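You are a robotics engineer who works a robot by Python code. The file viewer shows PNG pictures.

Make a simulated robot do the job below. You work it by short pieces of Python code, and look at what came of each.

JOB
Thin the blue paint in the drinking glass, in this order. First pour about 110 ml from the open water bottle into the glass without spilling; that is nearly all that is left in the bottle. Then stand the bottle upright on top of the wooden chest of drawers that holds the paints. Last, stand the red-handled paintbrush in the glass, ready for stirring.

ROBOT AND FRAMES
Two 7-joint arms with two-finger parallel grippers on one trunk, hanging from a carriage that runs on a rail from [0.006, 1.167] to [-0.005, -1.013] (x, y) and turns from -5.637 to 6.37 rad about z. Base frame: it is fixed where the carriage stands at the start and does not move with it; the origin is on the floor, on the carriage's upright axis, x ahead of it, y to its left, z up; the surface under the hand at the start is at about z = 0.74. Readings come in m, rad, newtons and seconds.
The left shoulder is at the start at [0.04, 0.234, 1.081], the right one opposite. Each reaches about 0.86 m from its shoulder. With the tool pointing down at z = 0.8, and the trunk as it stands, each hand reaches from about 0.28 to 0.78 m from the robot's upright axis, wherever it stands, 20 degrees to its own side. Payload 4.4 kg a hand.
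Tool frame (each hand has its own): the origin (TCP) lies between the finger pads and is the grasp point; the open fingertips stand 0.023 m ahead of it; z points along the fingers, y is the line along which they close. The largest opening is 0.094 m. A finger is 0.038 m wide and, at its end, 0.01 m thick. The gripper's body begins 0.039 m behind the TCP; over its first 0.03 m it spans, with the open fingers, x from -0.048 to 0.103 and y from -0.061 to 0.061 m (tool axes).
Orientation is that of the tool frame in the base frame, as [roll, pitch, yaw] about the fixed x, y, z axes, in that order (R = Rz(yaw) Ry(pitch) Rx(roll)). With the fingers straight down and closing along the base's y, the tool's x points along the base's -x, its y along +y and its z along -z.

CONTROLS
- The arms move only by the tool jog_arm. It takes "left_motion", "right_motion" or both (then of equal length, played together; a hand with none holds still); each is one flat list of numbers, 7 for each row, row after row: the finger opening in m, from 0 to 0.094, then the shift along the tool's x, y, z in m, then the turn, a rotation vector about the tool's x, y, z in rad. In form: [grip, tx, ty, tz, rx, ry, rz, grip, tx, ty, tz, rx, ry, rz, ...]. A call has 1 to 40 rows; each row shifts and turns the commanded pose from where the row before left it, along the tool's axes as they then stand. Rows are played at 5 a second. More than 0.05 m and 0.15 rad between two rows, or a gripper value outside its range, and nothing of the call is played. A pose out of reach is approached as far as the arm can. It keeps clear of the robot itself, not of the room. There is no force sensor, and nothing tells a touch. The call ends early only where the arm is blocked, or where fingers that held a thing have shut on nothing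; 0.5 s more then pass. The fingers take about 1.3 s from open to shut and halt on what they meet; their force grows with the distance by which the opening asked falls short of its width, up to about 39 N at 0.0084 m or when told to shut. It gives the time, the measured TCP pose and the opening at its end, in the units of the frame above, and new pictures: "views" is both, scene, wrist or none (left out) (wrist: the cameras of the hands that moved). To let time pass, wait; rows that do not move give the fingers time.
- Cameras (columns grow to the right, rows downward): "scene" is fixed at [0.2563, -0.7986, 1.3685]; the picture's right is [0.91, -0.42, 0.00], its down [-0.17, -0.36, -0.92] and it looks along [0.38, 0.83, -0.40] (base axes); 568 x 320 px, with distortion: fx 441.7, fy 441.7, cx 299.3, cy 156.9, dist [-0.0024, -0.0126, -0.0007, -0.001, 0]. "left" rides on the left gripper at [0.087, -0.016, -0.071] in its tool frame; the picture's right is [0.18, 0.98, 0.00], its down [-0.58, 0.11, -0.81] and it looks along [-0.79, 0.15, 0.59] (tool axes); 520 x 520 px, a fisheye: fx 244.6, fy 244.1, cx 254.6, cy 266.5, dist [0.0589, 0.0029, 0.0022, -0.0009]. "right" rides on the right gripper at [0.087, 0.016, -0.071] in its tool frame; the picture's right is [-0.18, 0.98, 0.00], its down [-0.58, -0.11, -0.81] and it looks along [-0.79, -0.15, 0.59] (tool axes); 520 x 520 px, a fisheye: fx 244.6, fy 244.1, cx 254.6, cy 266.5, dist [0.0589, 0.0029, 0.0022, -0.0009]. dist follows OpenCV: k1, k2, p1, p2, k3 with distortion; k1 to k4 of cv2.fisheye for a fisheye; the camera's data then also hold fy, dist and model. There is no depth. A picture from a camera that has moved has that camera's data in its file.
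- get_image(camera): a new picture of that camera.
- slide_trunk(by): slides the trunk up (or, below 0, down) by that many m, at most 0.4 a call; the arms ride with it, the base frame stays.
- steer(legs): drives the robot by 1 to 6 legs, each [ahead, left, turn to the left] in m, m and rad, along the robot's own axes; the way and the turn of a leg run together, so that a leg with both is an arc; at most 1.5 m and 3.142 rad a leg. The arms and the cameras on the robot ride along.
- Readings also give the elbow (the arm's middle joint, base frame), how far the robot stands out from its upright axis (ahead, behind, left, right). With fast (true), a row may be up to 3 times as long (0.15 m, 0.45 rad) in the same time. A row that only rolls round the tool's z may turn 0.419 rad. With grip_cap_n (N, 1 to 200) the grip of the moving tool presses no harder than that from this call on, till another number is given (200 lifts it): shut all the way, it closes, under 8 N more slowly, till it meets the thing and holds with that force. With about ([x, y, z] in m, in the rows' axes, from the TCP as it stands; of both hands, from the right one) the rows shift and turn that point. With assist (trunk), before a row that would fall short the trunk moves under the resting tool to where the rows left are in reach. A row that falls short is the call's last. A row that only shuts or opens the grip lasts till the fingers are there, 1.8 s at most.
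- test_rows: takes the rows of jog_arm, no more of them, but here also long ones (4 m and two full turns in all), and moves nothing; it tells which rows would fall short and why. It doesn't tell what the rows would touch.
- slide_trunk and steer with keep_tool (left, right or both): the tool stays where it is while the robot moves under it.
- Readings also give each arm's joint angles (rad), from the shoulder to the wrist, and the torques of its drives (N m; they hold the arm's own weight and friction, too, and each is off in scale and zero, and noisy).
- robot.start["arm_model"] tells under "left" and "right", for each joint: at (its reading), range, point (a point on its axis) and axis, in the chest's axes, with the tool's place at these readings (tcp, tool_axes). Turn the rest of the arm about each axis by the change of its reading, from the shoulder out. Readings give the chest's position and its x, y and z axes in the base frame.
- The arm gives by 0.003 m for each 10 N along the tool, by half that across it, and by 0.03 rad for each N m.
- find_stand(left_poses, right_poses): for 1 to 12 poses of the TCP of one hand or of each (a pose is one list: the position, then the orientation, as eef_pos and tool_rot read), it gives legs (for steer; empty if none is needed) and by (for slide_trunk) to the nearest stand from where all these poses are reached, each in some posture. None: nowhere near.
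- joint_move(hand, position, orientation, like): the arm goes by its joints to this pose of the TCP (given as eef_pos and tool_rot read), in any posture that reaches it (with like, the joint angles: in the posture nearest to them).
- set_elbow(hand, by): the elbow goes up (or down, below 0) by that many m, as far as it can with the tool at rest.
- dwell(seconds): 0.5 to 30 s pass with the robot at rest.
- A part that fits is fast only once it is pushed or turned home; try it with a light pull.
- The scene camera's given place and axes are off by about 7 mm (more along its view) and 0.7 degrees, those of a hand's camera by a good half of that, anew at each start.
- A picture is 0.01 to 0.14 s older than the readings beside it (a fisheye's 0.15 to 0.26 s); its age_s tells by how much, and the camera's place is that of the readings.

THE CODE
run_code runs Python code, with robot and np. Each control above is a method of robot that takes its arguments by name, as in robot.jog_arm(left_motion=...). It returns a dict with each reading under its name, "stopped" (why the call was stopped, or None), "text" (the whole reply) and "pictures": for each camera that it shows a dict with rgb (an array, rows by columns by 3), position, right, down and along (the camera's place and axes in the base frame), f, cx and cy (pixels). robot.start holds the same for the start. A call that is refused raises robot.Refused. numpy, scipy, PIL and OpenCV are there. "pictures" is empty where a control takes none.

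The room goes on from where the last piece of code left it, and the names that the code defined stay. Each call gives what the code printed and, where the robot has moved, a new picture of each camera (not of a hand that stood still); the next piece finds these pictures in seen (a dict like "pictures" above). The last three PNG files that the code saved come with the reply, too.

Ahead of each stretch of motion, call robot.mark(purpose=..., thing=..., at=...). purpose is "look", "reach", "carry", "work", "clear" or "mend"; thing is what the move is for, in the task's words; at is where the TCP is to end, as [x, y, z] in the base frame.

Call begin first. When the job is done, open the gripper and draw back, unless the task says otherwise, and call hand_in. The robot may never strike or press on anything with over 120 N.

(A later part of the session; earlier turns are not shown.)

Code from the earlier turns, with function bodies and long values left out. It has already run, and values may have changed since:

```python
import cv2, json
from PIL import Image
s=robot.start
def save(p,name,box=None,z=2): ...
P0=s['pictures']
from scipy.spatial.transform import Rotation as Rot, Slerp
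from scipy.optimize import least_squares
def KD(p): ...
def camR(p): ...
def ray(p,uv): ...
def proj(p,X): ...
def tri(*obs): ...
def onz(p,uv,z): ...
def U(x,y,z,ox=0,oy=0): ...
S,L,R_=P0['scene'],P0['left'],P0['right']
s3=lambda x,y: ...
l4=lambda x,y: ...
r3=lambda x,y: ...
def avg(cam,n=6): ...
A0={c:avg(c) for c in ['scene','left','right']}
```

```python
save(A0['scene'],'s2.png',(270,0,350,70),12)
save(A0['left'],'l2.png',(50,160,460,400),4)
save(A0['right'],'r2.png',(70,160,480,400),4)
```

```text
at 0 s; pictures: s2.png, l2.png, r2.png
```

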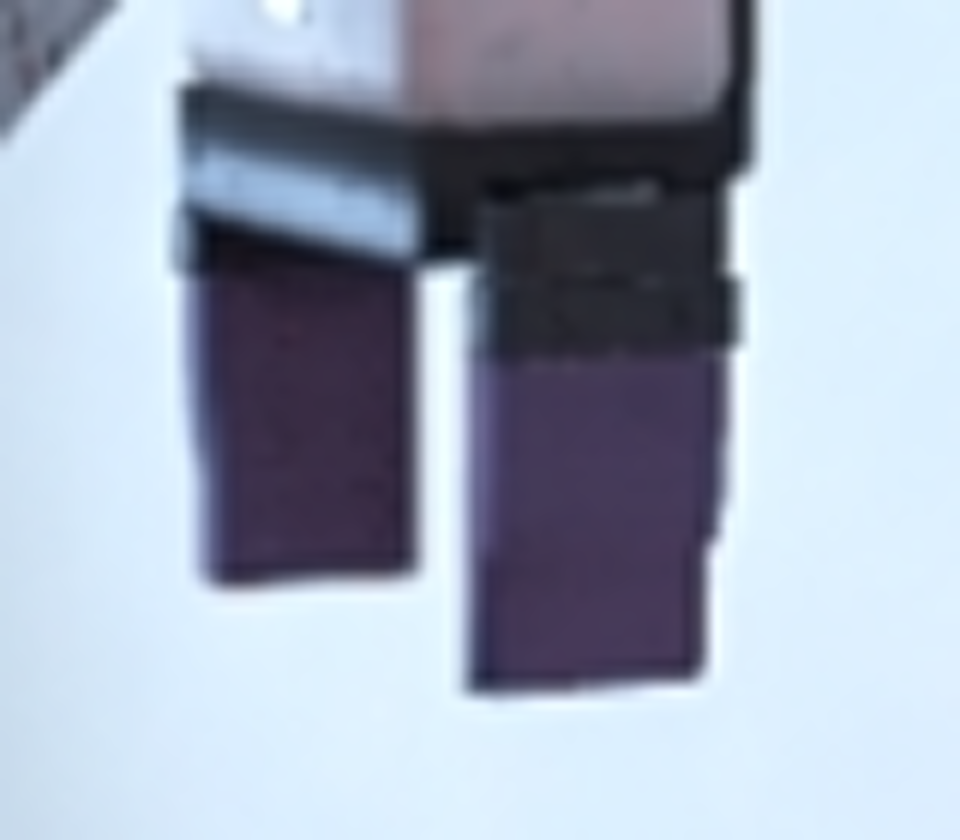

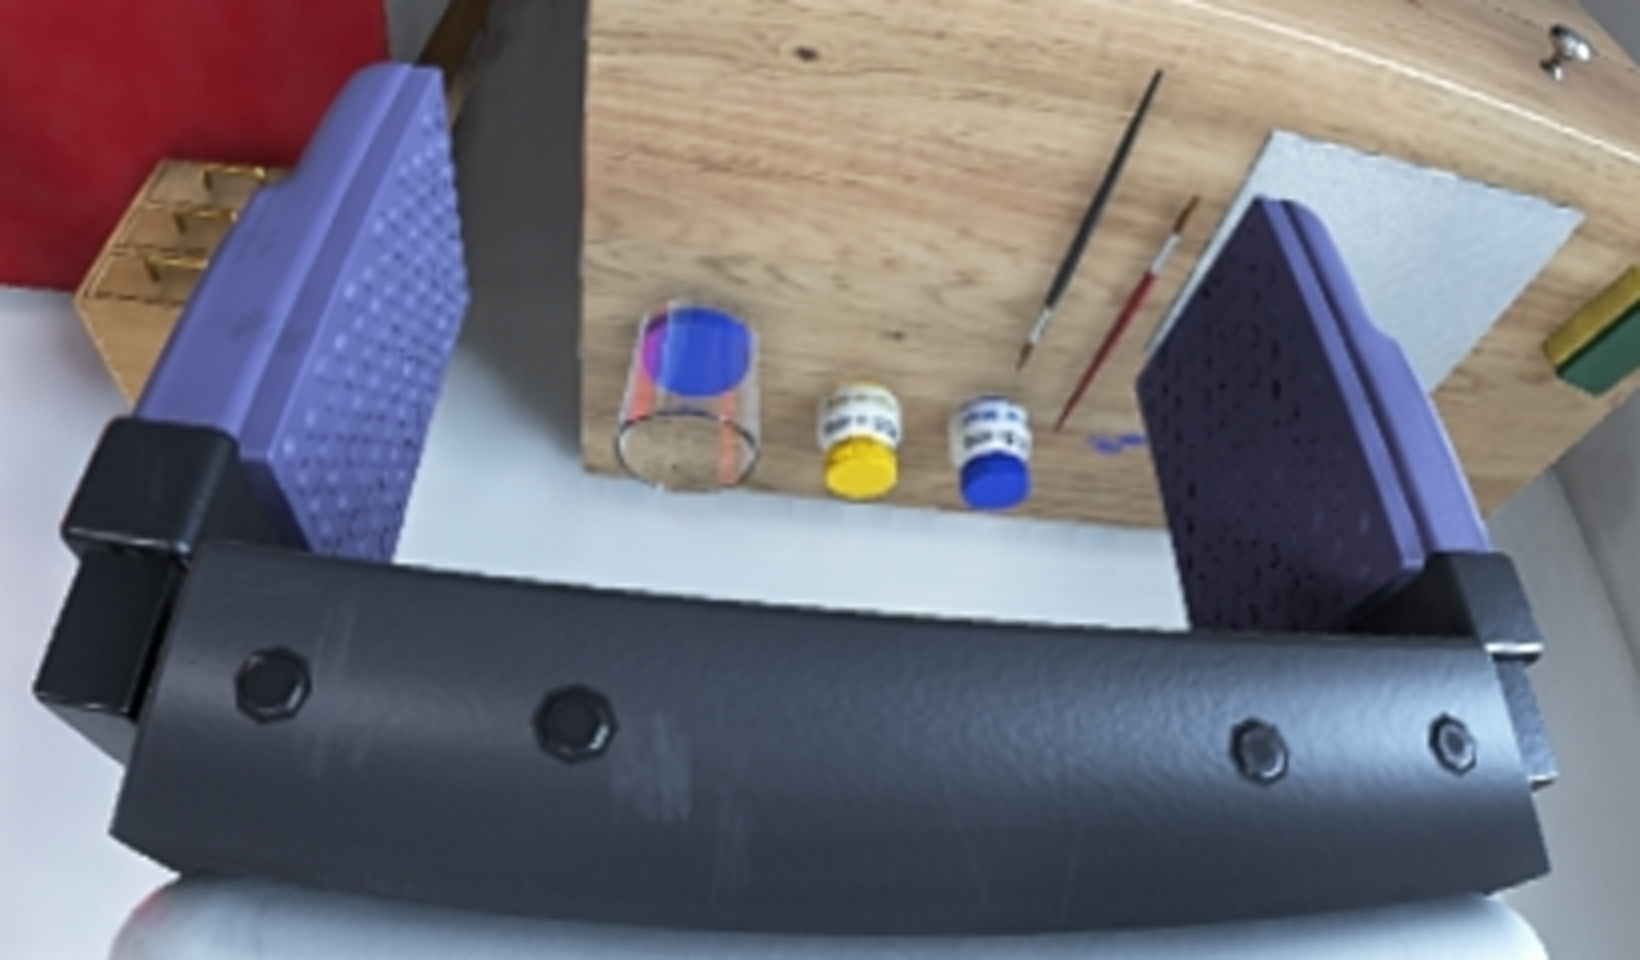

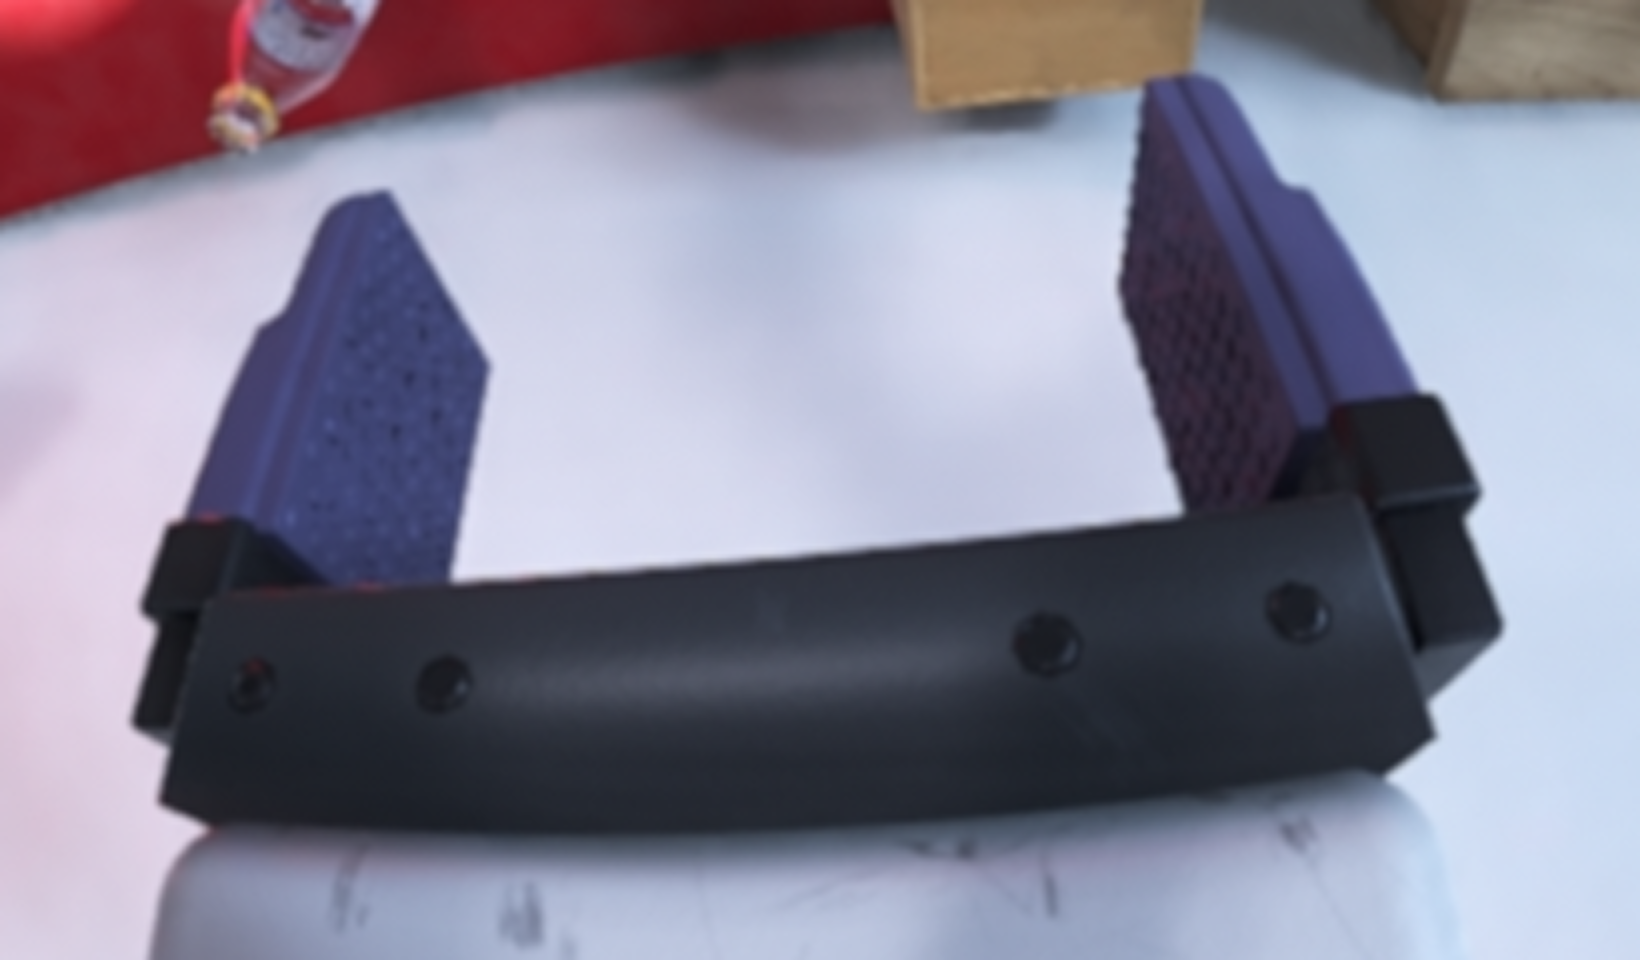

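```python
def pose(r,h): return np.array(r[h+'_eef_pos']),Rot.from_euler('xyz',r[h+'_tool_rot']).as_matrix()
CAL={c:np.zeros(6) for c in ['scene','left','right']}
def cor(p,c,cal=None):
    e=(cal or CAL)[c]; Rm=camR(p); q=dict(p)
    q['position']=np.array(p['position'])+Rm@e[:3]
    Rn=Rm@Rot.from_rotvec(e[3:]).as_matrix()
    q['right'],q['down'],q['along']=Rn.T
    return q
def toolcam(h):
    p=A0[h]; t,Rm=pose(s,h); q=dict(p)
    q['position']=Rm.T@(p['position']-t)
    for k in ['right','down','along']: q[k]=Rm.T@p[k]
    return q
V={'S':('scene',A0['scene']),'L0':('left',A0['left']),'R0':('right',A0['right']),'Lt':('left',toolcam('left')),'Rt':('right',toolcam('right'))}
print(V['Lt'][1]['position'],V['Rt'][1]['position'])
s6=lambda x,y:('S',U(x,y,6,120,130)); s10=lambda x,y:('S',U(x,y,10,180,90)); s9=lambda x,y:('S',U(x,y,9,380,205)); s12=lambda x,y:('S',U(x,y,12,270,0)); s3_=lambda x,y:('S',U(x,y,3))
l5=lambda x,y:('L0',U(x,y,5)); l4_=lambda x,y:('L0',U(x,y,4,180,100)); l4b=lambda x,y:('L0',U(x,y,4,50,160))
r6=lambda x,y:('R0',U(x,y,6,260,0)); r10=lambda x,y:('R0',U(x,y,10,105,120)); r3_=lambda x,y:('R0',U(x,y,3))
lt=lambda x,y:('Lt',U(x,y,4,50,160)); rt=lambda x,y:('Rt',U(x,y,4,70,160))
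OBS={
'T_p1':[s6(173,689),l5(570,149)],
'T_p2':[s6(667,560),l5(640,642)],
'T_p3':[s6(797,740),l5(364,664),r6(102,58)],
'T_corner':[s6(36,664),l5(677,10)],
'cap':[s6(1316,893),l5(183,900),r3_(619,276)],
'T_minib':[s6(1277,629),l5(452,999),r6(163,642)],
'M_1':[s6(1284,333),l5(342,1178),r6(222,783)],
'M_2':[s6(1556,277),r6(240,1126)],
'M_3':[s6(1129,196),r6(690,748)],
'C_front':[s6(446,205),l5(993,668)],
'C_back':[s6(1277,68),l5(981,1388),r6(1025,1108)],
'C_knot':[s6(534,104),l5(1257,866)],
'C_knot2':[s10(767,404),l4b(897,336)],
'C_pap1':[s10(90,334),l4b(1274,130)],
'C_pap2':[s3_(526,317),l4b(1584,213)],
'knob':[s6(362,246),l4_(497,94)],
'rim':[s10(944,232),l5(1110,1362),r6(1450,861)],
'paint':[s10(945,460),l5(1121,1239),r6(1320,757)],
'bluecap':[s10(863,140),l4b(995,485)],
'ycap':[s10(952,211),l4b(861,474),r6(1548,950)],
'blk1':[s10(88,412),l4b(1160,70)],
'blk2':[s10(718,309),l4b(1018,371)],
'ring':[s9(447,218),r10(262,683)],
}
FIX=[(lt(440,70),[.019,-.047,.023]),(lt(468,297),[-.019,-.047,.023]),(lt(1256,197),[.019,.047,.023]),(lt(1136,384),[-.019,.047,.023]),
(rt(388,190),[.019,-.047,.023]),(rt(491,365),[-.019,-.047,.023]),(rt(1146,80),[.019,.047,.023]),(rt(1119,287),[-.019,.047,.023])]
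t,Rm=pose(s,'right')
FIX+=[(s12(590,688),t+Rm@[0,-.054,.023]),(s12(320,583),t+Rm@[0,.047,.023])]
SYM={'sc1':([lt(273,684),rt(250,685)],[lt(1453,744),rt(1299,611)]),'sc2':([lt(575,723),rt(443,684)],[lt(1260,750),rt(1046,644)]),
 'rail1':([lt(108,831),rt(159,801)],[lt(1550,868),rt(1437,736)]),'rail2':([lt(200,545),rt(215,597)],[lt(1487,647),rt(1358,495)])}
PRI={'scene':[.005,.005,.009,.009,.009,.009],'left':[.003,.003,.005,.006,.006,.006],'right':[.003,.003,.005,.006,.006,.006]}
def BA(verbose=True):
    global CAL,PT,ZS
    names=list(OBS); sn=list(SYM)
    X0=[tri(*[(cor(V[v][1],V[v][0]),uv) for v,uv in OBS[n]])[0] for n in names]
    x0=np.r_[CAL['scene'],CAL['left'],CAL['right'],.74,.845,.87,np.ravel(X0),np.ravel([[.035,.04,-.045]]*len(sn))]
    def f(x,lab=False):
        cal={'scene':x[:6],'left':x[6:12],'right':x[12:18]}; zs=dict(zip('TCM',x[18:21]))
        X=x[21:].reshape(-1,3); cams={v:cor(V[v][1],V[v][0],cal) for v in V}; r=[];ls=[]
        for c in cal: r.append(cal[c]/PRI[c]);ls.append(c)
        r.append([(zs['T']-.74)/.005]);ls.append('zT')
        for n,Xn in zip(names,X):
            for v,uv in OBS[n]: r.append((proj(cams[v],Xn)[0]-uv)/.5);ls.append(n+' '+v)
            if n[1]=='_': r.append([(Xn[2]-zs[n[0]])/.0007]);ls.append(n+' z')
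        for (v,uv),Xn in FIX: r.append((proj(cams[v],Xn)[0]-uv)/(1.5 if v[-1]=='t' else .8));ls.append('fix '+v)
        for n,Xn in zip(sn,X[len(names):]):
            for sg,ob in zip([-1,1],SYM[n]):
                for v,uv in ob: r.append((proj(cams[v],Xn*[1,sg,1])[0]-uv)/.8);ls.append(n+' '+v)
        if lab: return list(zip(ls,r))
        return np.concatenate(r)
    o=least_squares(f,x0,loss='soft_l1',f_scale=2,x_scale=.01)
    x=o.x; CAL={'scene':x[:6],'left':x[6:12],'right':x[12:18]}; ZS=x[18:21]
    PT=dict(zip(names+sn,x[21:].reshape(-1,3)))
    print('cost',o.cost,CAL,ZS)
    if verbose:
        for n in PT: print(n,PT[n])
    for l,r in f(x,True):
        if np.abs(r).max()>1.8: print('res',l,np.array(r))
BA()
```

```text
[ 0.086  -0.0171 -0.0711] [ 0.0882  0.0166 -0.0723]
cost 24.34476589362596 {'scene': array([-0.0064, -0.0017,  0.0084, -0.0022, -0.0057, -0.0073]), 'left': array([-0.0013, -0.0009,  0.009 ,  0.0067, -0.0034,  0.0013]), 'right': array([-0.0039,  0.0009,  0.0013, -0.0093, -0.0053, -0.0006])} [0.7381 0.846  0.8791]
T_p1 [0.2922 0.1828 0.7382]
T_p2 [0.502  0.1961 0.7381]
T_p3 [0.5129 0.0471 0.738 ]
T_corner [0.243  0.2249 0.738 ]
cap [ 0.6502 -0.1257  0.7454]
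T_minib [0.7219 0.0387 0.7381]
M_1 [0.7212 0.0415 0.8792]
M_2 [0.8499 0.0384 0.8792]
M_3 [0.7215 0.1872 0.879 ]
C_front [0.4544 0.3748 0.8459]
C_back [0.8969 0.375  0.8459]
C_knot [0.5208 0.4778 0.8461]
C_knot2 [0.708  0.5679 0.846 ]
C_pap1 [0.5095 0.7252 0.8461]
C_pap2 [0.5029 0.967  0.8459]
knob [0.4397 0.5741 0.7392]
rim [0.7257 0.4471 0.937 ]
paint [0.7255 0.4466 0.8636]
bluecap [0.7723 0.6469 0.9075]
ycap [0.7737 0.5577 0.9077]
blk1 [0.4924 0.6486 0.846 ]
blk2 [0.7185 0.6505 0.8527]
ring [ 0.738  -0.2785  0.9384]
sc1 [ 0.0268  0.0386 -0.0475]
sc2 [ 0.0267  0.0212 -0.0475]
rail1 [ 0.0258  0.0464 -0.0573]
rail2 [ 0.026   0.0462 -0.0391]
res left [-0.4476 -0.3021  1.806   1.1113 -0.5704  0.2174]
at 0 s; pictures: none, as the robot has not moved
```

```python
def C(v): return cor(V[v][1],V[v][0])
def rz(ob,c):
    o,d=ray(C(ob[0]),ob[1]); k=((np.array(c[:2])-o[:2])@d[:2])/(d[:2]@d[:2]); X=o+k*d
    e=X[:2]-c[:2]; return round(float(np.sign(d[0]*e[1]-d[1]*e[0])*np.linalg.norm(e)),4),round(float(X[2]),4)
B=PT['ring']
for n,o in [('mouthL',s9(385,150)),('mouthR',s9(527,170)),('ringL',s9(360,205)),('ringR',s9(538,230)),('neckL',s9(378,255)),('neckR',s9(505,275)),('midL',s9(310,345)),('midR',s9(540,380)),('shL',s9(255,440)),('shR',s9(566,480)),('labL',s9(228,560)),('labR',s9(563,610)),('lab2L',s9(208,760)),('lab2R',s9(533,810)),('botL',s9(194,960)),('botR',s9(497,1000))]:
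    print(n,rz(o,B))
for n,o in [('l',r10(420,185)),('r',r10(665,280)),('l',r10(310,315)),('r',r10(580,450)),('l',r10(235,430)),('r',r10(480,610))]: print(n,rz(o,B))
G=PT['rim']
for n,o in [('rimL',l5(1020,1358)),('rimR',l5(1200,1366)),('botL',l5(1046,1215)),('botR',l5(1197,1225)),('paintL',l5(1053,1240)),('paintR',l5(1189,1240)),('s rimL',s10(815,238)),('s rimR',s10(1072,236)),('s botR',s10(1060,520)),('paintL',s10(840,445)),('paintR',s10(1050,445)),('paintL2',s10(840,478))]: print(n,rz(o,G))
for n,o in [('red bristle tip',l4b(1198,194)),('ferrule a',l4b(1176,233)),('ferrule b',l4b(1151,272)),('red end',l4b(1058,431)),('paper far',l4b(1150,350))]: print(n,onz(C(o[0]),o[1],.851))
for n,o in [('red bristle tip',s10(225,322)),('ferrule a',s10(320,312)),('ferrule b',s10(405,304)),('paper c',s10(570,264)),('paper d',s10(390,100))]: print(n,onz(C(o[0]),o[1],.851 if 'paper' not in n else .846))
print('lamp base',onz(C('R0'),U(118,597,3),.755)); print('table far corner',onz(C('R0'),U(103,678,3),.738),onz(C('R0'),U(700,520,3),.738))
print('lamp spot',onz(C('R0'),U(200,300,3),.738))
o,d=ray(C('S'),U(1553,548,3))
for k in [.3,.35,.4,.45,.5,.55,.6]: X=o+k*d; print(X,proj(C('R0'),X))
print('chest far corner',onz(C('L0'),U(1277,468,4,180,100),.846))
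save(A0['right'],'r.png',(0,60,200,330),5)
```

```text
mouthL (0.013, 0.9517)
mouthR (-0.0138, 0.9528)
ringL (0.0163, 0.9384)
ringR (-0.0175, 0.9399)
neckL (0.0116, 0.9277)
neckR (-0.0127, 0.9284)
midL (0.0223, 0.9042)
midR (-0.0222, 0.9062)
shL (0.0306, 0.8795)
shR (-0.03, 0.8844)
labL (0.033, 0.849)
labR (-0.0335, 0.8536)
lab2L (0.032, 0.7969)
lab2R (-0.0342, 0.8026)
botL (0.0296, 0.7425)
botR (-0.0334, 0.7511)
l (-0.0309, 0.7629)
r (0.0334, 0.7394)
l (-0.0334, 0.8319)
r (0.0349, 0.8223)
l (-0.0321, 0.8792)
r (0.0316, 0.889)
rimL (-0.0398, 0.9415)
rimR (0.0408, 0.9364)
botL (-0.0381, 0.8557)
botR (0.0361, 0.8516)
paintL (-0.0329, 0.8704)
paintR (0.0326, 0.8614)
s rimL (0.0391, 0.9387)
s rimR (-0.0411, 0.9383)
s botR (-0.0365, 0.8427)
paintL (0.0333, 0.8697)
paintR (-0.0336, 0.8685)
paintL2 (0.0336, 0.8584)
red bristle tip [0.5578 0.7004 0.851 ]
ferrule a [0.5873 0.7008 0.851 ]
ferrule b [0.6194 0.6997 0.851 ]
red end [0.7782 0.7023 0.851 ]
paper far [0.6843 0.7297 0.851 ]
red bristle tip [0.5535 0.7086 0.851 ]
ferrule a [0.587  0.7059 0.851 ]
ferrule b [0.6171 0.7024 0.851 ]
paper c [0.6888 0.7374 0.846 ]
paper d [0.6835 0.9759 0.846 ]
lamp base [ 0.7648 -0.7843  0.755 ]
table far corner [ 0.8695 -0.9632  0.738 ] [ 0.8762 -0.1229  0.738 ]
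lamp spot [ 0.5459 -0.4637  0.738 ]
[ 0.4743 -0.6247  1.2455] [[-144.0657  256.2512]]
[ 0.511  -0.5974  1.2253] [[-120.93    257.4476]]
[ 0.5477 -0.5701  1.2051] [[-96.3843 258.6694]]
[ 0.5844 -0.5428  1.1849] [[-70.6585 259.9022]]
[ 0.6212 -0.5156  1.1647] [[-44.0517 261.1297]]
[ 0.6579 -0.4883  1.1445] [[-16.9215 262.3348]]
[ 0.6946 -0.461   1.1243] [[ 10.3351 263.5006]]
chest far corner [0.4523 1.1741 0.846 ]
at 0 s; pictures: r.png
```

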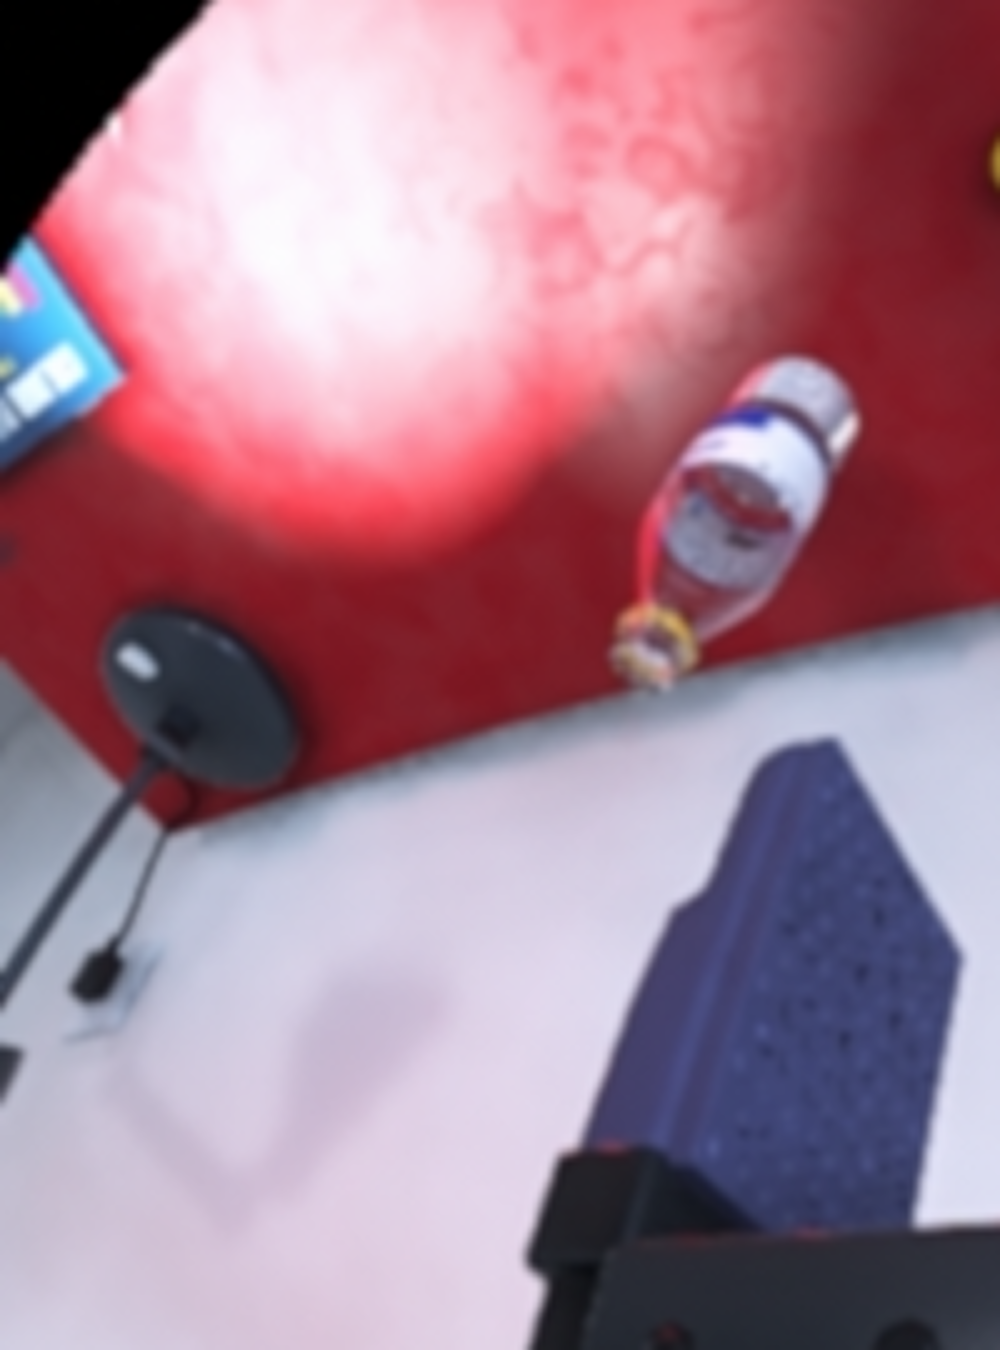

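```python
def onax(p,uv,i,val):
    o,d=ray(p,uv); return o+d*(val-o[i])/d[i]
print('wall corner',onax(C('S'),U(715,200,3),0,.905),'floor/wall',onz(C('S'),U(250,760,3),0),onz(C('L0'),(450,70),0))
wy=onz(C('S'),U(250,760,3),0)[1]
print('sill',onax(C('S'),U(172,195,3),1,wy-.05))
print('stool',onz(C('S'),U(110,760,3),.45),onz(C('S'),U(15,920,3),0))
# water line on the near wall of the bottle
def cyl(p,uv,c,r,far=False):
    o,d=ray(p,uv); e=o[:2]-c[:2]; a=d[:2]@d[:2]; b=e@d[:2]; k=(-b+(1 if far else -1)*np.sqrt(max(b*b-a*(e@e-r*r),0)))/a; return o+k*d
print('water',cyl(C('S'),s9(345,962)[1],B,.032),cyl(C('R0'),r10(545,218)[1],B,.032),cyl(C('L0'),l5(72,1003)[1],B,.032))
AM=s['arm_model']
def fk(h,q):
    m=AM[h]; Rm=np.eye(3); t=np.zeros(3); pts=[];axs=[]
    for i in range(7):
        p=np.array(m['point'][i]);a=np.array(m['axis'][i]);a=a/np.linalg.norm(a)
        pts.append(Rm@p+t);axs.append(Rm@a)
        Ri=Rot.from_rotvec(a*(q[i]-m['at'][i])).as_matrix()
        t=t+Rm@(p-Ri@p);Rm=Rm@Ri
    return Rm@m['tcp']+t,Rm@np.array(m['tool_axes']).T,np.array(pts),np.array(axs)
def ikstep(h,q,p,Rt,it=30):
    q=np.array(q,float); rg=np.array(AM[h]['range'])
    for i in range(it):
        t,Rm,pts,ax=fk(h,q); e=np.r_[p-t,.3*Rot.from_matrix(Rt@Rm.T).as_rotvec()]
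        if np.linalg.norm(e)<1e-4: break
        J=np.r_[np.cross(ax,t-pts).T,.3*ax.T]
        q=np.clip(q+J.T@np.linalg.solve(J@J.T+1e-4*np.eye(6),e),rg[:,0],rg[:,1])
    return q,np.linalg.norm(e)
def sim(h,q,poses,chest,every=3):
    for i,(p,Rm) in enumerate(poses):
        q,e=ikstep(h,q,p-chest,Rm)
        if i%every==0 or i==len(poses)-1:
            pts=fk(h,q)[2]+chest; print(i,q.round(2),round(e,4),'el',pts[3].round(3),'wr',pts[5].round(3))
    return q
def Rx(a): return Rot.from_euler('x',a,degrees=True).as_matrix()
def Ry(a): return Rot.from_euler('y',a,degrees=True).as_matrix()
def Rz(a): return Rot.from_euler('z',a,degrees=True).as_matrix()
RD=np.diag([-1.,1,-1])
def rows(p0,R0,poses,g):
    out=[]; g=np.broadcast_to(g,len(poses))
    for (p,Rm),gi in zip(poses,g):
        out+=[float(gi),*map(float,R0.T@(p-p0)),*map(float,Rot.from_matrix(R0.T@Rm).as_rotvec())]; p0,R0=p,Rm
    return out
def mx(r):
    a=np.reshape(r,(-1,7)); return len(a),np.linalg.norm(a[:,1:4],axis=1).max().round(4),np.linalg.norm(a[:,4:],axis=1).max().round(4)
def ease(n,a=.25):
    t=(np.arange(n)+.5)/n; v=np.minimum(1,np.minimum(t,1-t)/a); return np.cumsum(v)/v.sum()
def bez(ps,u):
    ps=[np.array(p,float) for p in ps]
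    while len(ps)>1: ps=[a*(1-u)+b*u for a,b in zip(ps,ps[1:])]
    return ps[0]
p0,R0=pose(s,'right')
RG=Ry(-82)@RD@Rz(180); print(RG)
PG=np.array([B[0],B[1],.826])-.005*RG[:,2]
PRE=PG-.095*RG[:,2]
for sg in [1,-1]:
    ps=[(bez([p0,[.58,-.15,1.12],[.56,-.2785,.87],PRE],u),Ry(-82*u)@RD@Rz(sg*180*u)) for u in ease(30,.18)]
    r=rows(p0,R0,ps,.094); print(sg,mx(r)); sim('right',s['right_joint angles'],ps,np.array(s['chest position']))
    print(robot.test_rows(right_motion=r)['text'])
```

```text
wall corner [0.905  1.4175 0.8797] floor/wall [0.0203 1.3804 0.    ] [0.1346 1.403  0.    ]
sill [0.0902 1.3304 0.9721]
stool [-0.0499  0.7308  0.45  ] [-0.2932  1.0939  0.    ]
water [ 0.7171 -0.3027  0.7784] [ 0.7186 -0.2531  0.7924] [ 0.7213 -0.2512  0.7579]
[[ 0.1392  0.      0.9903]
 [ 0.     -1.      0.    ]
 [ 0.9903  0.     -0.1392]]
1 (30, np.float64(0.0251), np.float64(0.1401))
0 [ 2.05 -0.12 -1.49  0.45 -1.37  2.   -2.5 ] 0.0 el [ 0.365 -0.158  1.253] wr [ 0.62  -0.01   1.395]
3 [ 2.02  0.09 -1.48  0.86 -1.37  1.89 -2.14] 0.0001 el [ 0.377 -0.237  1.246] wr [ 0.6   -0.034  1.374]
6 [ 1.97  0.34 -1.52  1.31 -1.46  1.7  -1.61] 0.0 el [ 0.373 -0.331  1.225] wr [ 0.562 -0.081  1.321]
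9 [ 1.92  0.55 -1.58  1.63 -1.64  1.53 -1.12] 0.0 el [ 0.356 -0.402  1.196] wr [ 0.525 -0.128  1.254]
12 [ 1.83  0.71 -1.63  1.86 -1.91  1.38 -0.64] 0.0 el [ 0.334 -0.455  1.157] wr [ 0.495 -0.171  1.179]
15 [ 1.68  0.84 -1.65  2.   -2.24  1.26 -0.16] 0.0 el [ 0.311 -0.493  1.109] wr [ 0.472 -0.208  1.102]
18 [ 1.48  0.93 -1.62  2.04 -2.6   1.15  0.3 ] 0.0 el [ 0.287 -0.516  1.057] wr [ 0.458 -0.239  1.026]
21 [ 1.22  0.96 -1.5   2.   -2.86  1.04  0.76] 0.0315 el [ 0.265 -0.524  1.002] wr [ 0.454 -0.262  0.957]
24 [ 0.46  0.66 -0.55  1.91 -2.86  0.9   0.57] 0.1079 el [ 0.198 -0.452  0.82 ] wr [ 0.459 -0.273  0.903]
27 [ 0.35 -0.2   0.32  1.79 -2.86  0.74 -0.58] 0.0013 el [ 0.192 -0.17   0.744] wr [ 0.476 -0.278  0.867]
29 [ 0.35 -0.2   0.33  1.77 -2.84  0.71 -0.57] 0.0 el [ 0.194 -0.168  0.745] wr [ 0.479 -0.278  0.862]
right hand would fall short: row 22, 23, 24, 25, 26, 27, 28 (row 22: joint 5 at its end (1 is at the shoulder); short by 0.012 m and 0.105 rad; another posture of the arm reaches the last pose; with assist the robot looks for a place from which the rows are in reach)
-1 (30, np.float64(0.0251), np.float64(0.1401))
0 [ 2.05 -0.12 -1.49  0.45 -1.37  2.   -2.52] 0.0 el [ 0.365 -0.158  1.253] wr [ 0.62  -0.01   1.395]
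3 [ 2.01  0.09 -1.47  0.86 -1.38  1.9  -2.51] 0.0 el [ 0.378 -0.237  1.245] wr [ 0.6   -0.034  1.374]
6 [ 1.95  0.34 -1.48  1.31 -1.49  1.73 -2.71] 0.0 el [ 0.377 -0.33   1.218] wr [ 0.562 -0.081  1.321]
9 [ 1.88  0.54 -1.52  1.63 -1.67  1.56 -2.99] 0.0 el [ 0.36  -0.402  1.185] wr [ 0.525 -0.128  1.254]
12 [ 2.27  0.57 -2.24  1.86 -1.67  0.96 -3.  ] 0.0488 el [ 0.303 -0.416  1.278] wr [ 0.495 -0.171  1.179]
15 [ 2.37  0.49 -2.57  2.   -2.15  0.66 -3.  ] 0.0304 el [ 0.295 -0.395  1.305] wr [ 0.47  -0.197  1.113]
18 [ 2.23  0.57 -2.57  2.04 -2.69  0.78 -3.  ] 0.0626 el [ 0.313 -0.421  1.26 ] wr [ 0.459 -0.216  1.05 ]
21 [ 2.1   0.56 -2.57  2.01 -2.86  0.92 -3.  ] 0.1297 el [ 0.335 -0.419  1.223] wr [ 0.462 -0.219  0.998]
24 [ 2.02  0.43 -2.57  1.95 -2.86  1.09 -3.  ] 0.2254 el [ 0.364 -0.374  1.21 ] wr [ 0.469 -0.181  0.967]
27 [ 2.01  0.29 -2.57  1.9  -2.86  1.19 -3.  ] 0.2888 el [ 0.38  -0.326  1.212] wr [ 0.471 -0.138  0.96 ]
29 [ 2.01  0.26 -2.57  1.9  -2.86  1.21 -3.  ] 0.3017 el [ 0.382 -0.316  1.213] wr [ 0.471 -0.129  0.96 ]
right hand would fall short: row 11, 12, 13, 14, 15, 16, 17, 18, 19, 20, 21, 22, 23, 24, 25, 26, 27, 28 (row 11: joint 7 at its end (1 is at the shoulder); short by 0.015 m and 0.087 rad; another posture of the arm reaches the last pose; with assist the robot looks for a place from which the rows are in reach)
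at 0 s; pictures: scene
```

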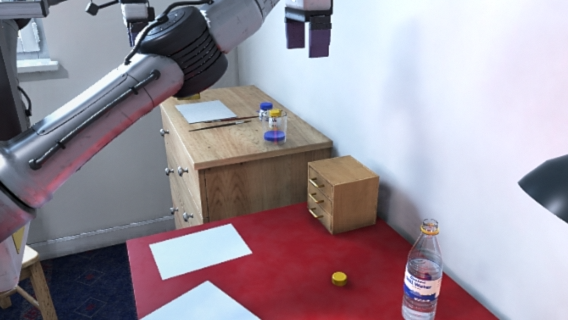

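```python
print('cam cube low',onax(C('S'),U(283,47,3),1,.44),onax(C('S'),U(256,33,3),1,.44),onax(C('S'),U(297,22,3),1,.44))
ch0=np.array(s['chest position'])
def appr(pitch,yaw,n=32):
    RG=Rz(yaw)@Ry(-90+pitch)@RD@Rz(180); fw=Rz(yaw)[:,0]
    PG=np.array([B[0],B[1],.826])-.007*fw; PRE=PG-.095*RG[:,2]
    ps=[(bez([p0,[.58,-.15,1.12],PRE-.09*RG[:,2]+[0,0,.02],PRE],u),Rz(yaw*u)@Ry((-90+pitch)*u)@RD@Rz(180*u)) for u in ease(n,.18)]
    ps2=[(PRE+(PG-PRE)*u,RG) for u in ease(7,.3)]
    return ps,ps2,PG,RG
for pitch,yaw in [(15,15),(15,25),(15,35),(20,15),(20,25),(20,35)]:
    ps,ps2,PG,RG=appr(pitch,yaw)
    r=rows(p0,R0,ps+ps2,.094); print('==',pitch,yaw,mx(r)); sim('right',s['right_joint angles'],ps+ps2,ch0,31)
    print(robot.test_rows(right_motion=r)['text'])
```

```text
cam cube low [0.2611 0.44   1.2496] [0.243  0.44   1.2611] [0.2747 0.44   1.2685]
== 15 15 (39, np.float64(0.0241), np.float64(0.126))
0 [ 2.05 -0.12 -1.49  0.44 -1.37  2.   -2.51] 0.0 el [ 0.365 -0.157  1.253] wr [ 0.62  -0.01   1.395]
31 [ 0.59  0.85 -0.71  1.73 -2.86  0.48  0.75] 0.0001 el [ 0.205 -0.502  0.877] wr [ 0.491 -0.345  0.892]
38 [ 0.8   0.66 -0.86  1.34 -2.79  0.35  0.64] 0.0001 el [ 0.277 -0.444  0.88 ] wr [ 0.58  -0.321  0.868]
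every row is in reach
== 15 25 (39, np.float64(0.025), np.float64(0.124))
0 [ 2.05 -0.12 -1.49  0.44 -1.37  2.   -2.51] 0.0 el [ 0.365 -0.157  1.253] wr [ 0.62  -0.01   1.395]
31 [ 0.84  0.99 -1.08  1.63 -2.64  0.19  0.72] 0.0 el [ 0.219 -0.533  0.942] wr [ 0.507 -0.386  0.892]
38 [ 1.04  0.76 -1.28  1.27 -2.56  0.08  0.67] 0.0 el [ 0.296 -0.471  0.941] wr [ 0.59  -0.348  0.868]
every row is in reach
== 15 35 (39, np.float64(0.0258), np.float64(0.1223))
0 [ 2.05 -0.12 -1.49  0.44 -1.37  2.   -2.51] 0.0 el [ 0.365 -0.157  1.253] wr [ 0.62  -0.01   1.395]
31 [ 0.87  0.99 -1.06  1.49 -1.01  0.22 -0.95] 0.0 el [ 0.224 -0.532  0.945] wr [ 0.529 -0.425  0.892]
38 [ 0.94  0.71 -1.05  1.17 -1.03  0.29 -1.05] 0.0001 el [ 0.292 -0.458  0.917] wr [ 0.604 -0.372  0.868]
every row is in reach
== 20 15 (39, np.float64(0.0236), np.float64(0.1241))
0 [ 2.05 -0.12 -1.49  0.44 -1.37  2.   -2.51] 0.0 el [ 0.365 -0.157  1.253] wr [ 0.62  -0.01   1.395]
31 [ 0.86  0.96 -1.06  1.74 -2.86  0.52  0.98] 0.0001 el [ 0.228 -0.526  0.938] wr [ 0.498 -0.343  0.914]
38 [ 0.98  0.73 -1.16  1.35 -2.8   0.37  0.88] 0.0001 el [ 0.294 -0.463  0.926] wr [ 0.584 -0.32   0.881]
every row is in reach
== 20 25 (39, np.float64(0.0244), np.float64(0.1216))
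0 [ 2.05 -0.12 -1.49  0.44 -1.37  2.   -2.51] 0.0 el [ 0.365 -0.157  1.253] wr [ 0.62  -0.01   1.395]
31 [ 0.97  1.02 -1.21  1.64 -2.47  0.26  0.62] 0.0 el [ 0.229 -0.538  0.966] wr [ 0.513 -0.384  0.914]
38 [ 1.13  0.77 -1.4   1.28 -2.34  0.14  0.53] 0.0 el [ 0.304 -0.473  0.962] wr [ 0.594 -0.346  0.881]
every row is in reach
== 20 35 (39, np.float64(0.0252), np.float64(0.1195))
0 [ 2.05 -0.12 -1.49  0.44 -1.37  2.   -2.51] 0.0 el [ 0.365 -0.157  1.253] wr [ 0.62  -0.01   1.395]
31 [ 1.04  1.02 -1.26  1.5  -1.19  0.23 -0.68] 0.0001 el [ 0.235 -0.537  0.977] wr [ 0.534 -0.421  0.914]
38 [ 1.03  0.74 -1.18  1.18 -1.16  0.3  -0.83] 0.0001 el [ 0.3   -0.465  0.939] wr [ 0.607 -0.37   0.881]
every row is in reach
at 0 s; pictures: scene
```

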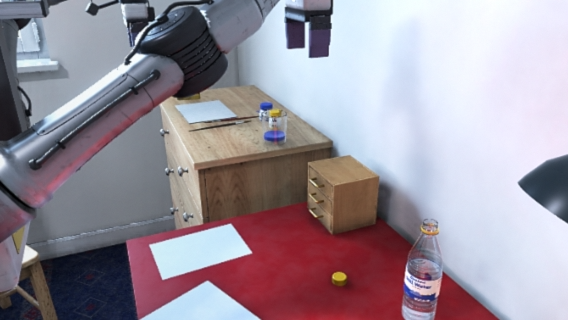

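```python
ps,ps2,PG,RG=appr(20,22,30)
HP=np.array([[x,y,.023] for x in(-.019,.019) for y in(-.057,-.047,.047,.057)]+[[.092,.016,-.062],[.11,.016,-.074],[.026,0,-.039]])
print(min(np.linalg.norm((p+HP@Rm.T)[:,:2]-B[:2],axis=1).min() for p,Rm in ps))
r=rows(p0,R0,ps,.094); print(mx(r)); tt=robot.test_rows(right_motion=r)['text']; print(tt)
assert 'every row' in tt
robot.mark(purpose='reach',thing='water bottle',at=PG.tolist())
last=robot.jog_arm(right_motion=r); print(last['text'])
CMD={'right':ps[-1],'left':pose(s,'left')}; print(ps[-1])
V['R1']=('right',avg('right')); save(V['R1'][1],'r.png',(60,0,460,320),4)
```

```text
0.08095135535334741
(30, np.float64(0.0258), np.float64(0.1308))
every row is in reach
clock: 6.5
left_eef_pos: [0.3533, 0.4568, 1.1873]
left_tool_rot: [3.14, 0.0, -3.141]
left_width: 0.0942
left_joint angles: [0.089, 2.077, 0.293, 1.864, 2.176, -1.756, 0.405]
left_joint torques: [7.1, 13.69, 7.55, -5.03, -0.17, 0.08, 0.05]
left_elbow: [0.0502, 0.5554, 1.2727]
right_eef_pos: [0.648, -0.3138, 0.8597]
right_tool_rot: [3.137, -1.223, 0.39]
right_width: 0.0939
right_joint angles: [0.897, 0.998, -1.101, 1.686, -2.594, 0.356, 0.714]
right_joint torques: [21.91, 7.73, 11.04, 2.7, -0.61, -0.84, 0.13]
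right_elbow: [0.2239, -0.5368, 0.9504]
right joints allow a turn about the tool's z of: [4.189, -4.014]
trunk travel left (down, up): [-0.218, 0.552]
robot x, y, heading: [-0.0003, -0.0011, 0.002]
stands out: [0.695, 0.094, 0.639, 0.613]
chest position: [-0.0005, 0.0002, 1.0813]
chest axes: [[1.0, 0.0, 0.0], [0.0, 1.0, 0.0001], [0.0, -0.0001, 1.0]]
(array([ 0.6488, -0.3145,  0.8585]), array([[ 0.3171,  0.3746,  0.8713],
       [ 0.1281, -0.9272,  0.352 ],
       [ 0.9397,  0.    , -0.342 ]]))
at 6 s; pictures: scene, right, r.png
```

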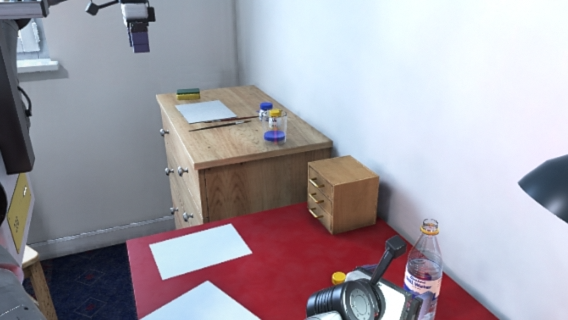

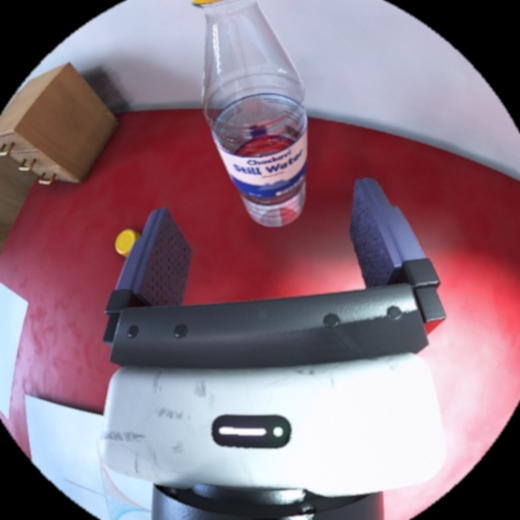

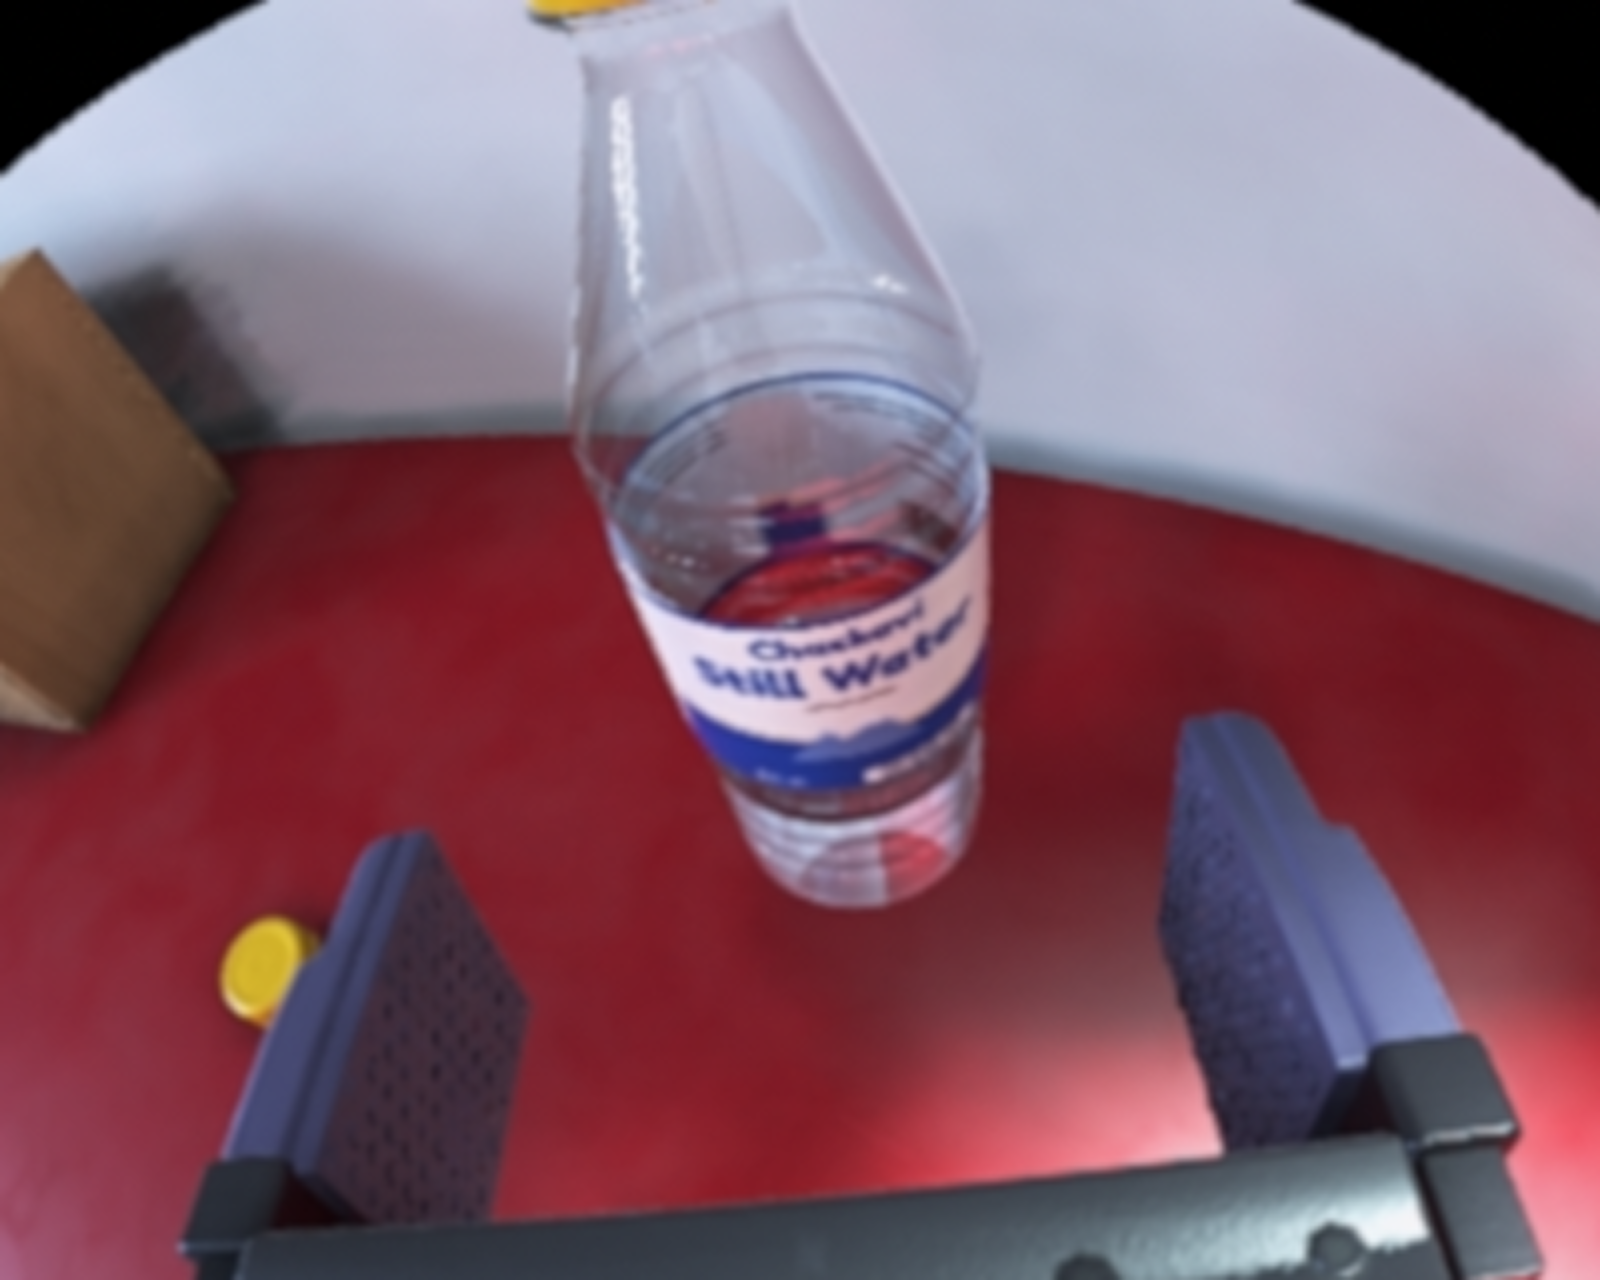

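```python
q4=lambda x,y:('R1',U(x,y,4,60,0))
OBS['M_2'].append(q4(37,248)); OBS['T_minib'].append(q4(82,731)); OBS['cap'].append(q4(272,969))
BA(False); B=PT['ring']; G=PT['rim']; print(B,G)
for n,o in [('neck',q4(583,60)),('neck',q4(795,15)),('c',q4(578,250)),('c',q4(890,190)),('sh',q4(570,390)),('sh',q4(975,335)),('lab',q4(612,540)),('lab',q4(992,500)),('lab2',q4(690,730)),('lab2',q4(988,680)),('b',q4(748,840)),('b',q4(978,810))]: print(n,rz(o,B))
for n,o,r_,far in [('label top near',q4(820,620),.033,False),('label top far',q4(800,374),.033,True),('label bot near',q4(850,785),.033,False),('label bot far',q4(830,546),.033,True),('water',q4(855,819),.032,False),('base',q4(870,907),.032,False)]: print(n,cyl(C('R1'),o[1],B,r_,far))
save(V['R1'][1],'r.png',(225,160,320,235),12)
```

```text
cost 27.87726863445016 {'scene': array([-0.0054, -0.0021,  0.0101, -0.0025, -0.0074, -0.0054]), 'left': array([-0.0014, -0.0007,  0.009 ,  0.0079, -0.0032,  0.0013]), 'right': array([-0.0039,  0.0011,  0.0012, -0.007 , -0.0043, -0.0008])} [0.7393 0.8467 0.8782]
[ 0.7373 -0.2777  0.9383] [0.7245 0.4472 0.9374]
neck (0.0108, 0.9263)
neck (-0.014, 0.9256)
c (0.0192, 0.9025)
c (-0.0221, 0.901)
sh (0.0273, 0.883)
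sh (-0.0321, 0.8782)
lab (0.0307, 0.8536)
lab (-0.0342, 0.8456)
lab2 (0.032, 0.7978)
lab2 (-0.0337, 0.7948)
b (0.03, 0.7456)
b (-0.0318, 0.7387)
label top near [ 0.708  -0.2929  0.8509]
label top far [ 0.7693 -0.2697  0.8496]
label bot near [ 0.7076 -0.2921  0.803 ]
label bot far [ 0.7691 -0.269   0.8022]
water [ 0.7083 -0.2913  0.7882]
base [ 0.7079 -0.2905  0.7445]
at 6 s; pictures: r.png
```

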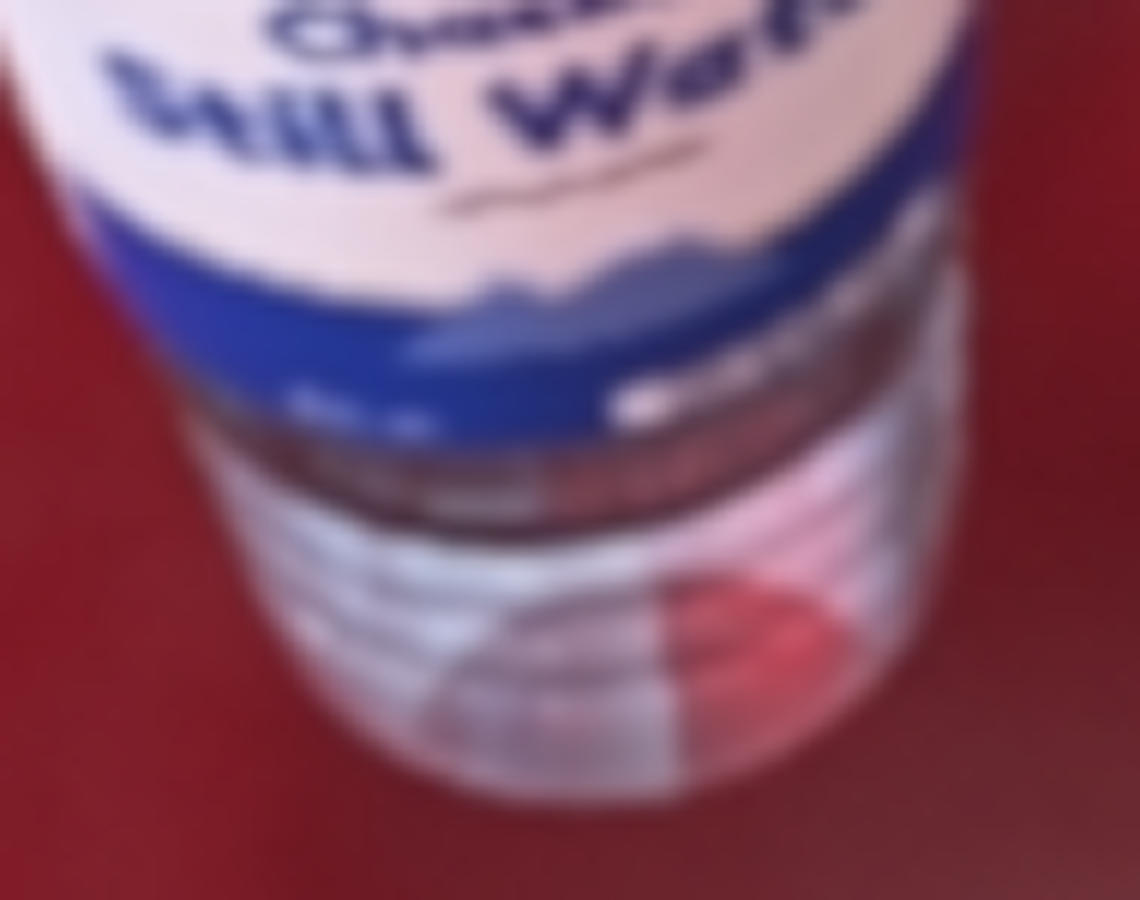

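```python
B=np.array([.7383,-.2792,.739]); fw=Rz(22)[:,0]
PG=np.array([B[0],B[1],.826])-.009*fw
def go(h,ps,g,test=True,**kw):
    global last
    r=rows(*CMD[h],ps,g); print(mx(r))
    if test:
        tt=robot.test_rows(**{h+'_motion':r})['text']; assert 'every row' in tt,tt
    last=robot.jog_arm(**{h+'_motion':r},**kw); CMD[h]=ps[-1]; rep(h)
def rep(h):
    p,Rm=pose(last,h)
    print('stopped',last['stopped'],'t',last['clock'],'p',p,'err',p-CMD[h][0],Rot.from_matrix(Rm@CMD[h][1].T).as_rotvec(),'w',last[h+'_width'],'\n q',last[h+'_joint angles'],'tau',last[h+'_joint torques'],'el',last[h+'_elbow'],'chest',last['chest position'])
def line(a,b,n,e=.3):
    sl=Slerp([0,1],Rot.from_matrix([a[1],b[1]]))
    return [(a[0]+(b[0]-a[0])*u,sl(min(u,1)).as_matrix()) for u in ease(n,e)]
robot.mark(purpose='reach',thing='water bottle',at=PG.tolist())
ps=line(CMD['right'],(PG,RG),8)
go('right',ps+[ps[-1]],[.094]*8+[0.0],grip_cap_n=20)
V['R2']=('right',avg('right')); V['S2']=('scene',avg('scene')); GR=last
save(V['S2'][1],'s.png',(350,205,470,320),8)
```

```text
(9, np.float64(0.0164), np.float64(0.0))
stopped None t 10.4 p [ 0.73   -0.2835  0.8268] err [ 0.     -0.0009  0.0008] [-0.0003 -0.0015  0.0036] w 0.0615 
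 q [1.031, 0.766, -1.234, 1.319, -2.459, 0.241, 0.562] tau [28.33, 4.92, 10.04, 2.14, -0.22, -1.18, 0.01] el [0.2948, -0.4723, 0.9439] chest [-0.0005, -0.0, 1.0813]
at 10 s; pictures: scene, right, s.png
```

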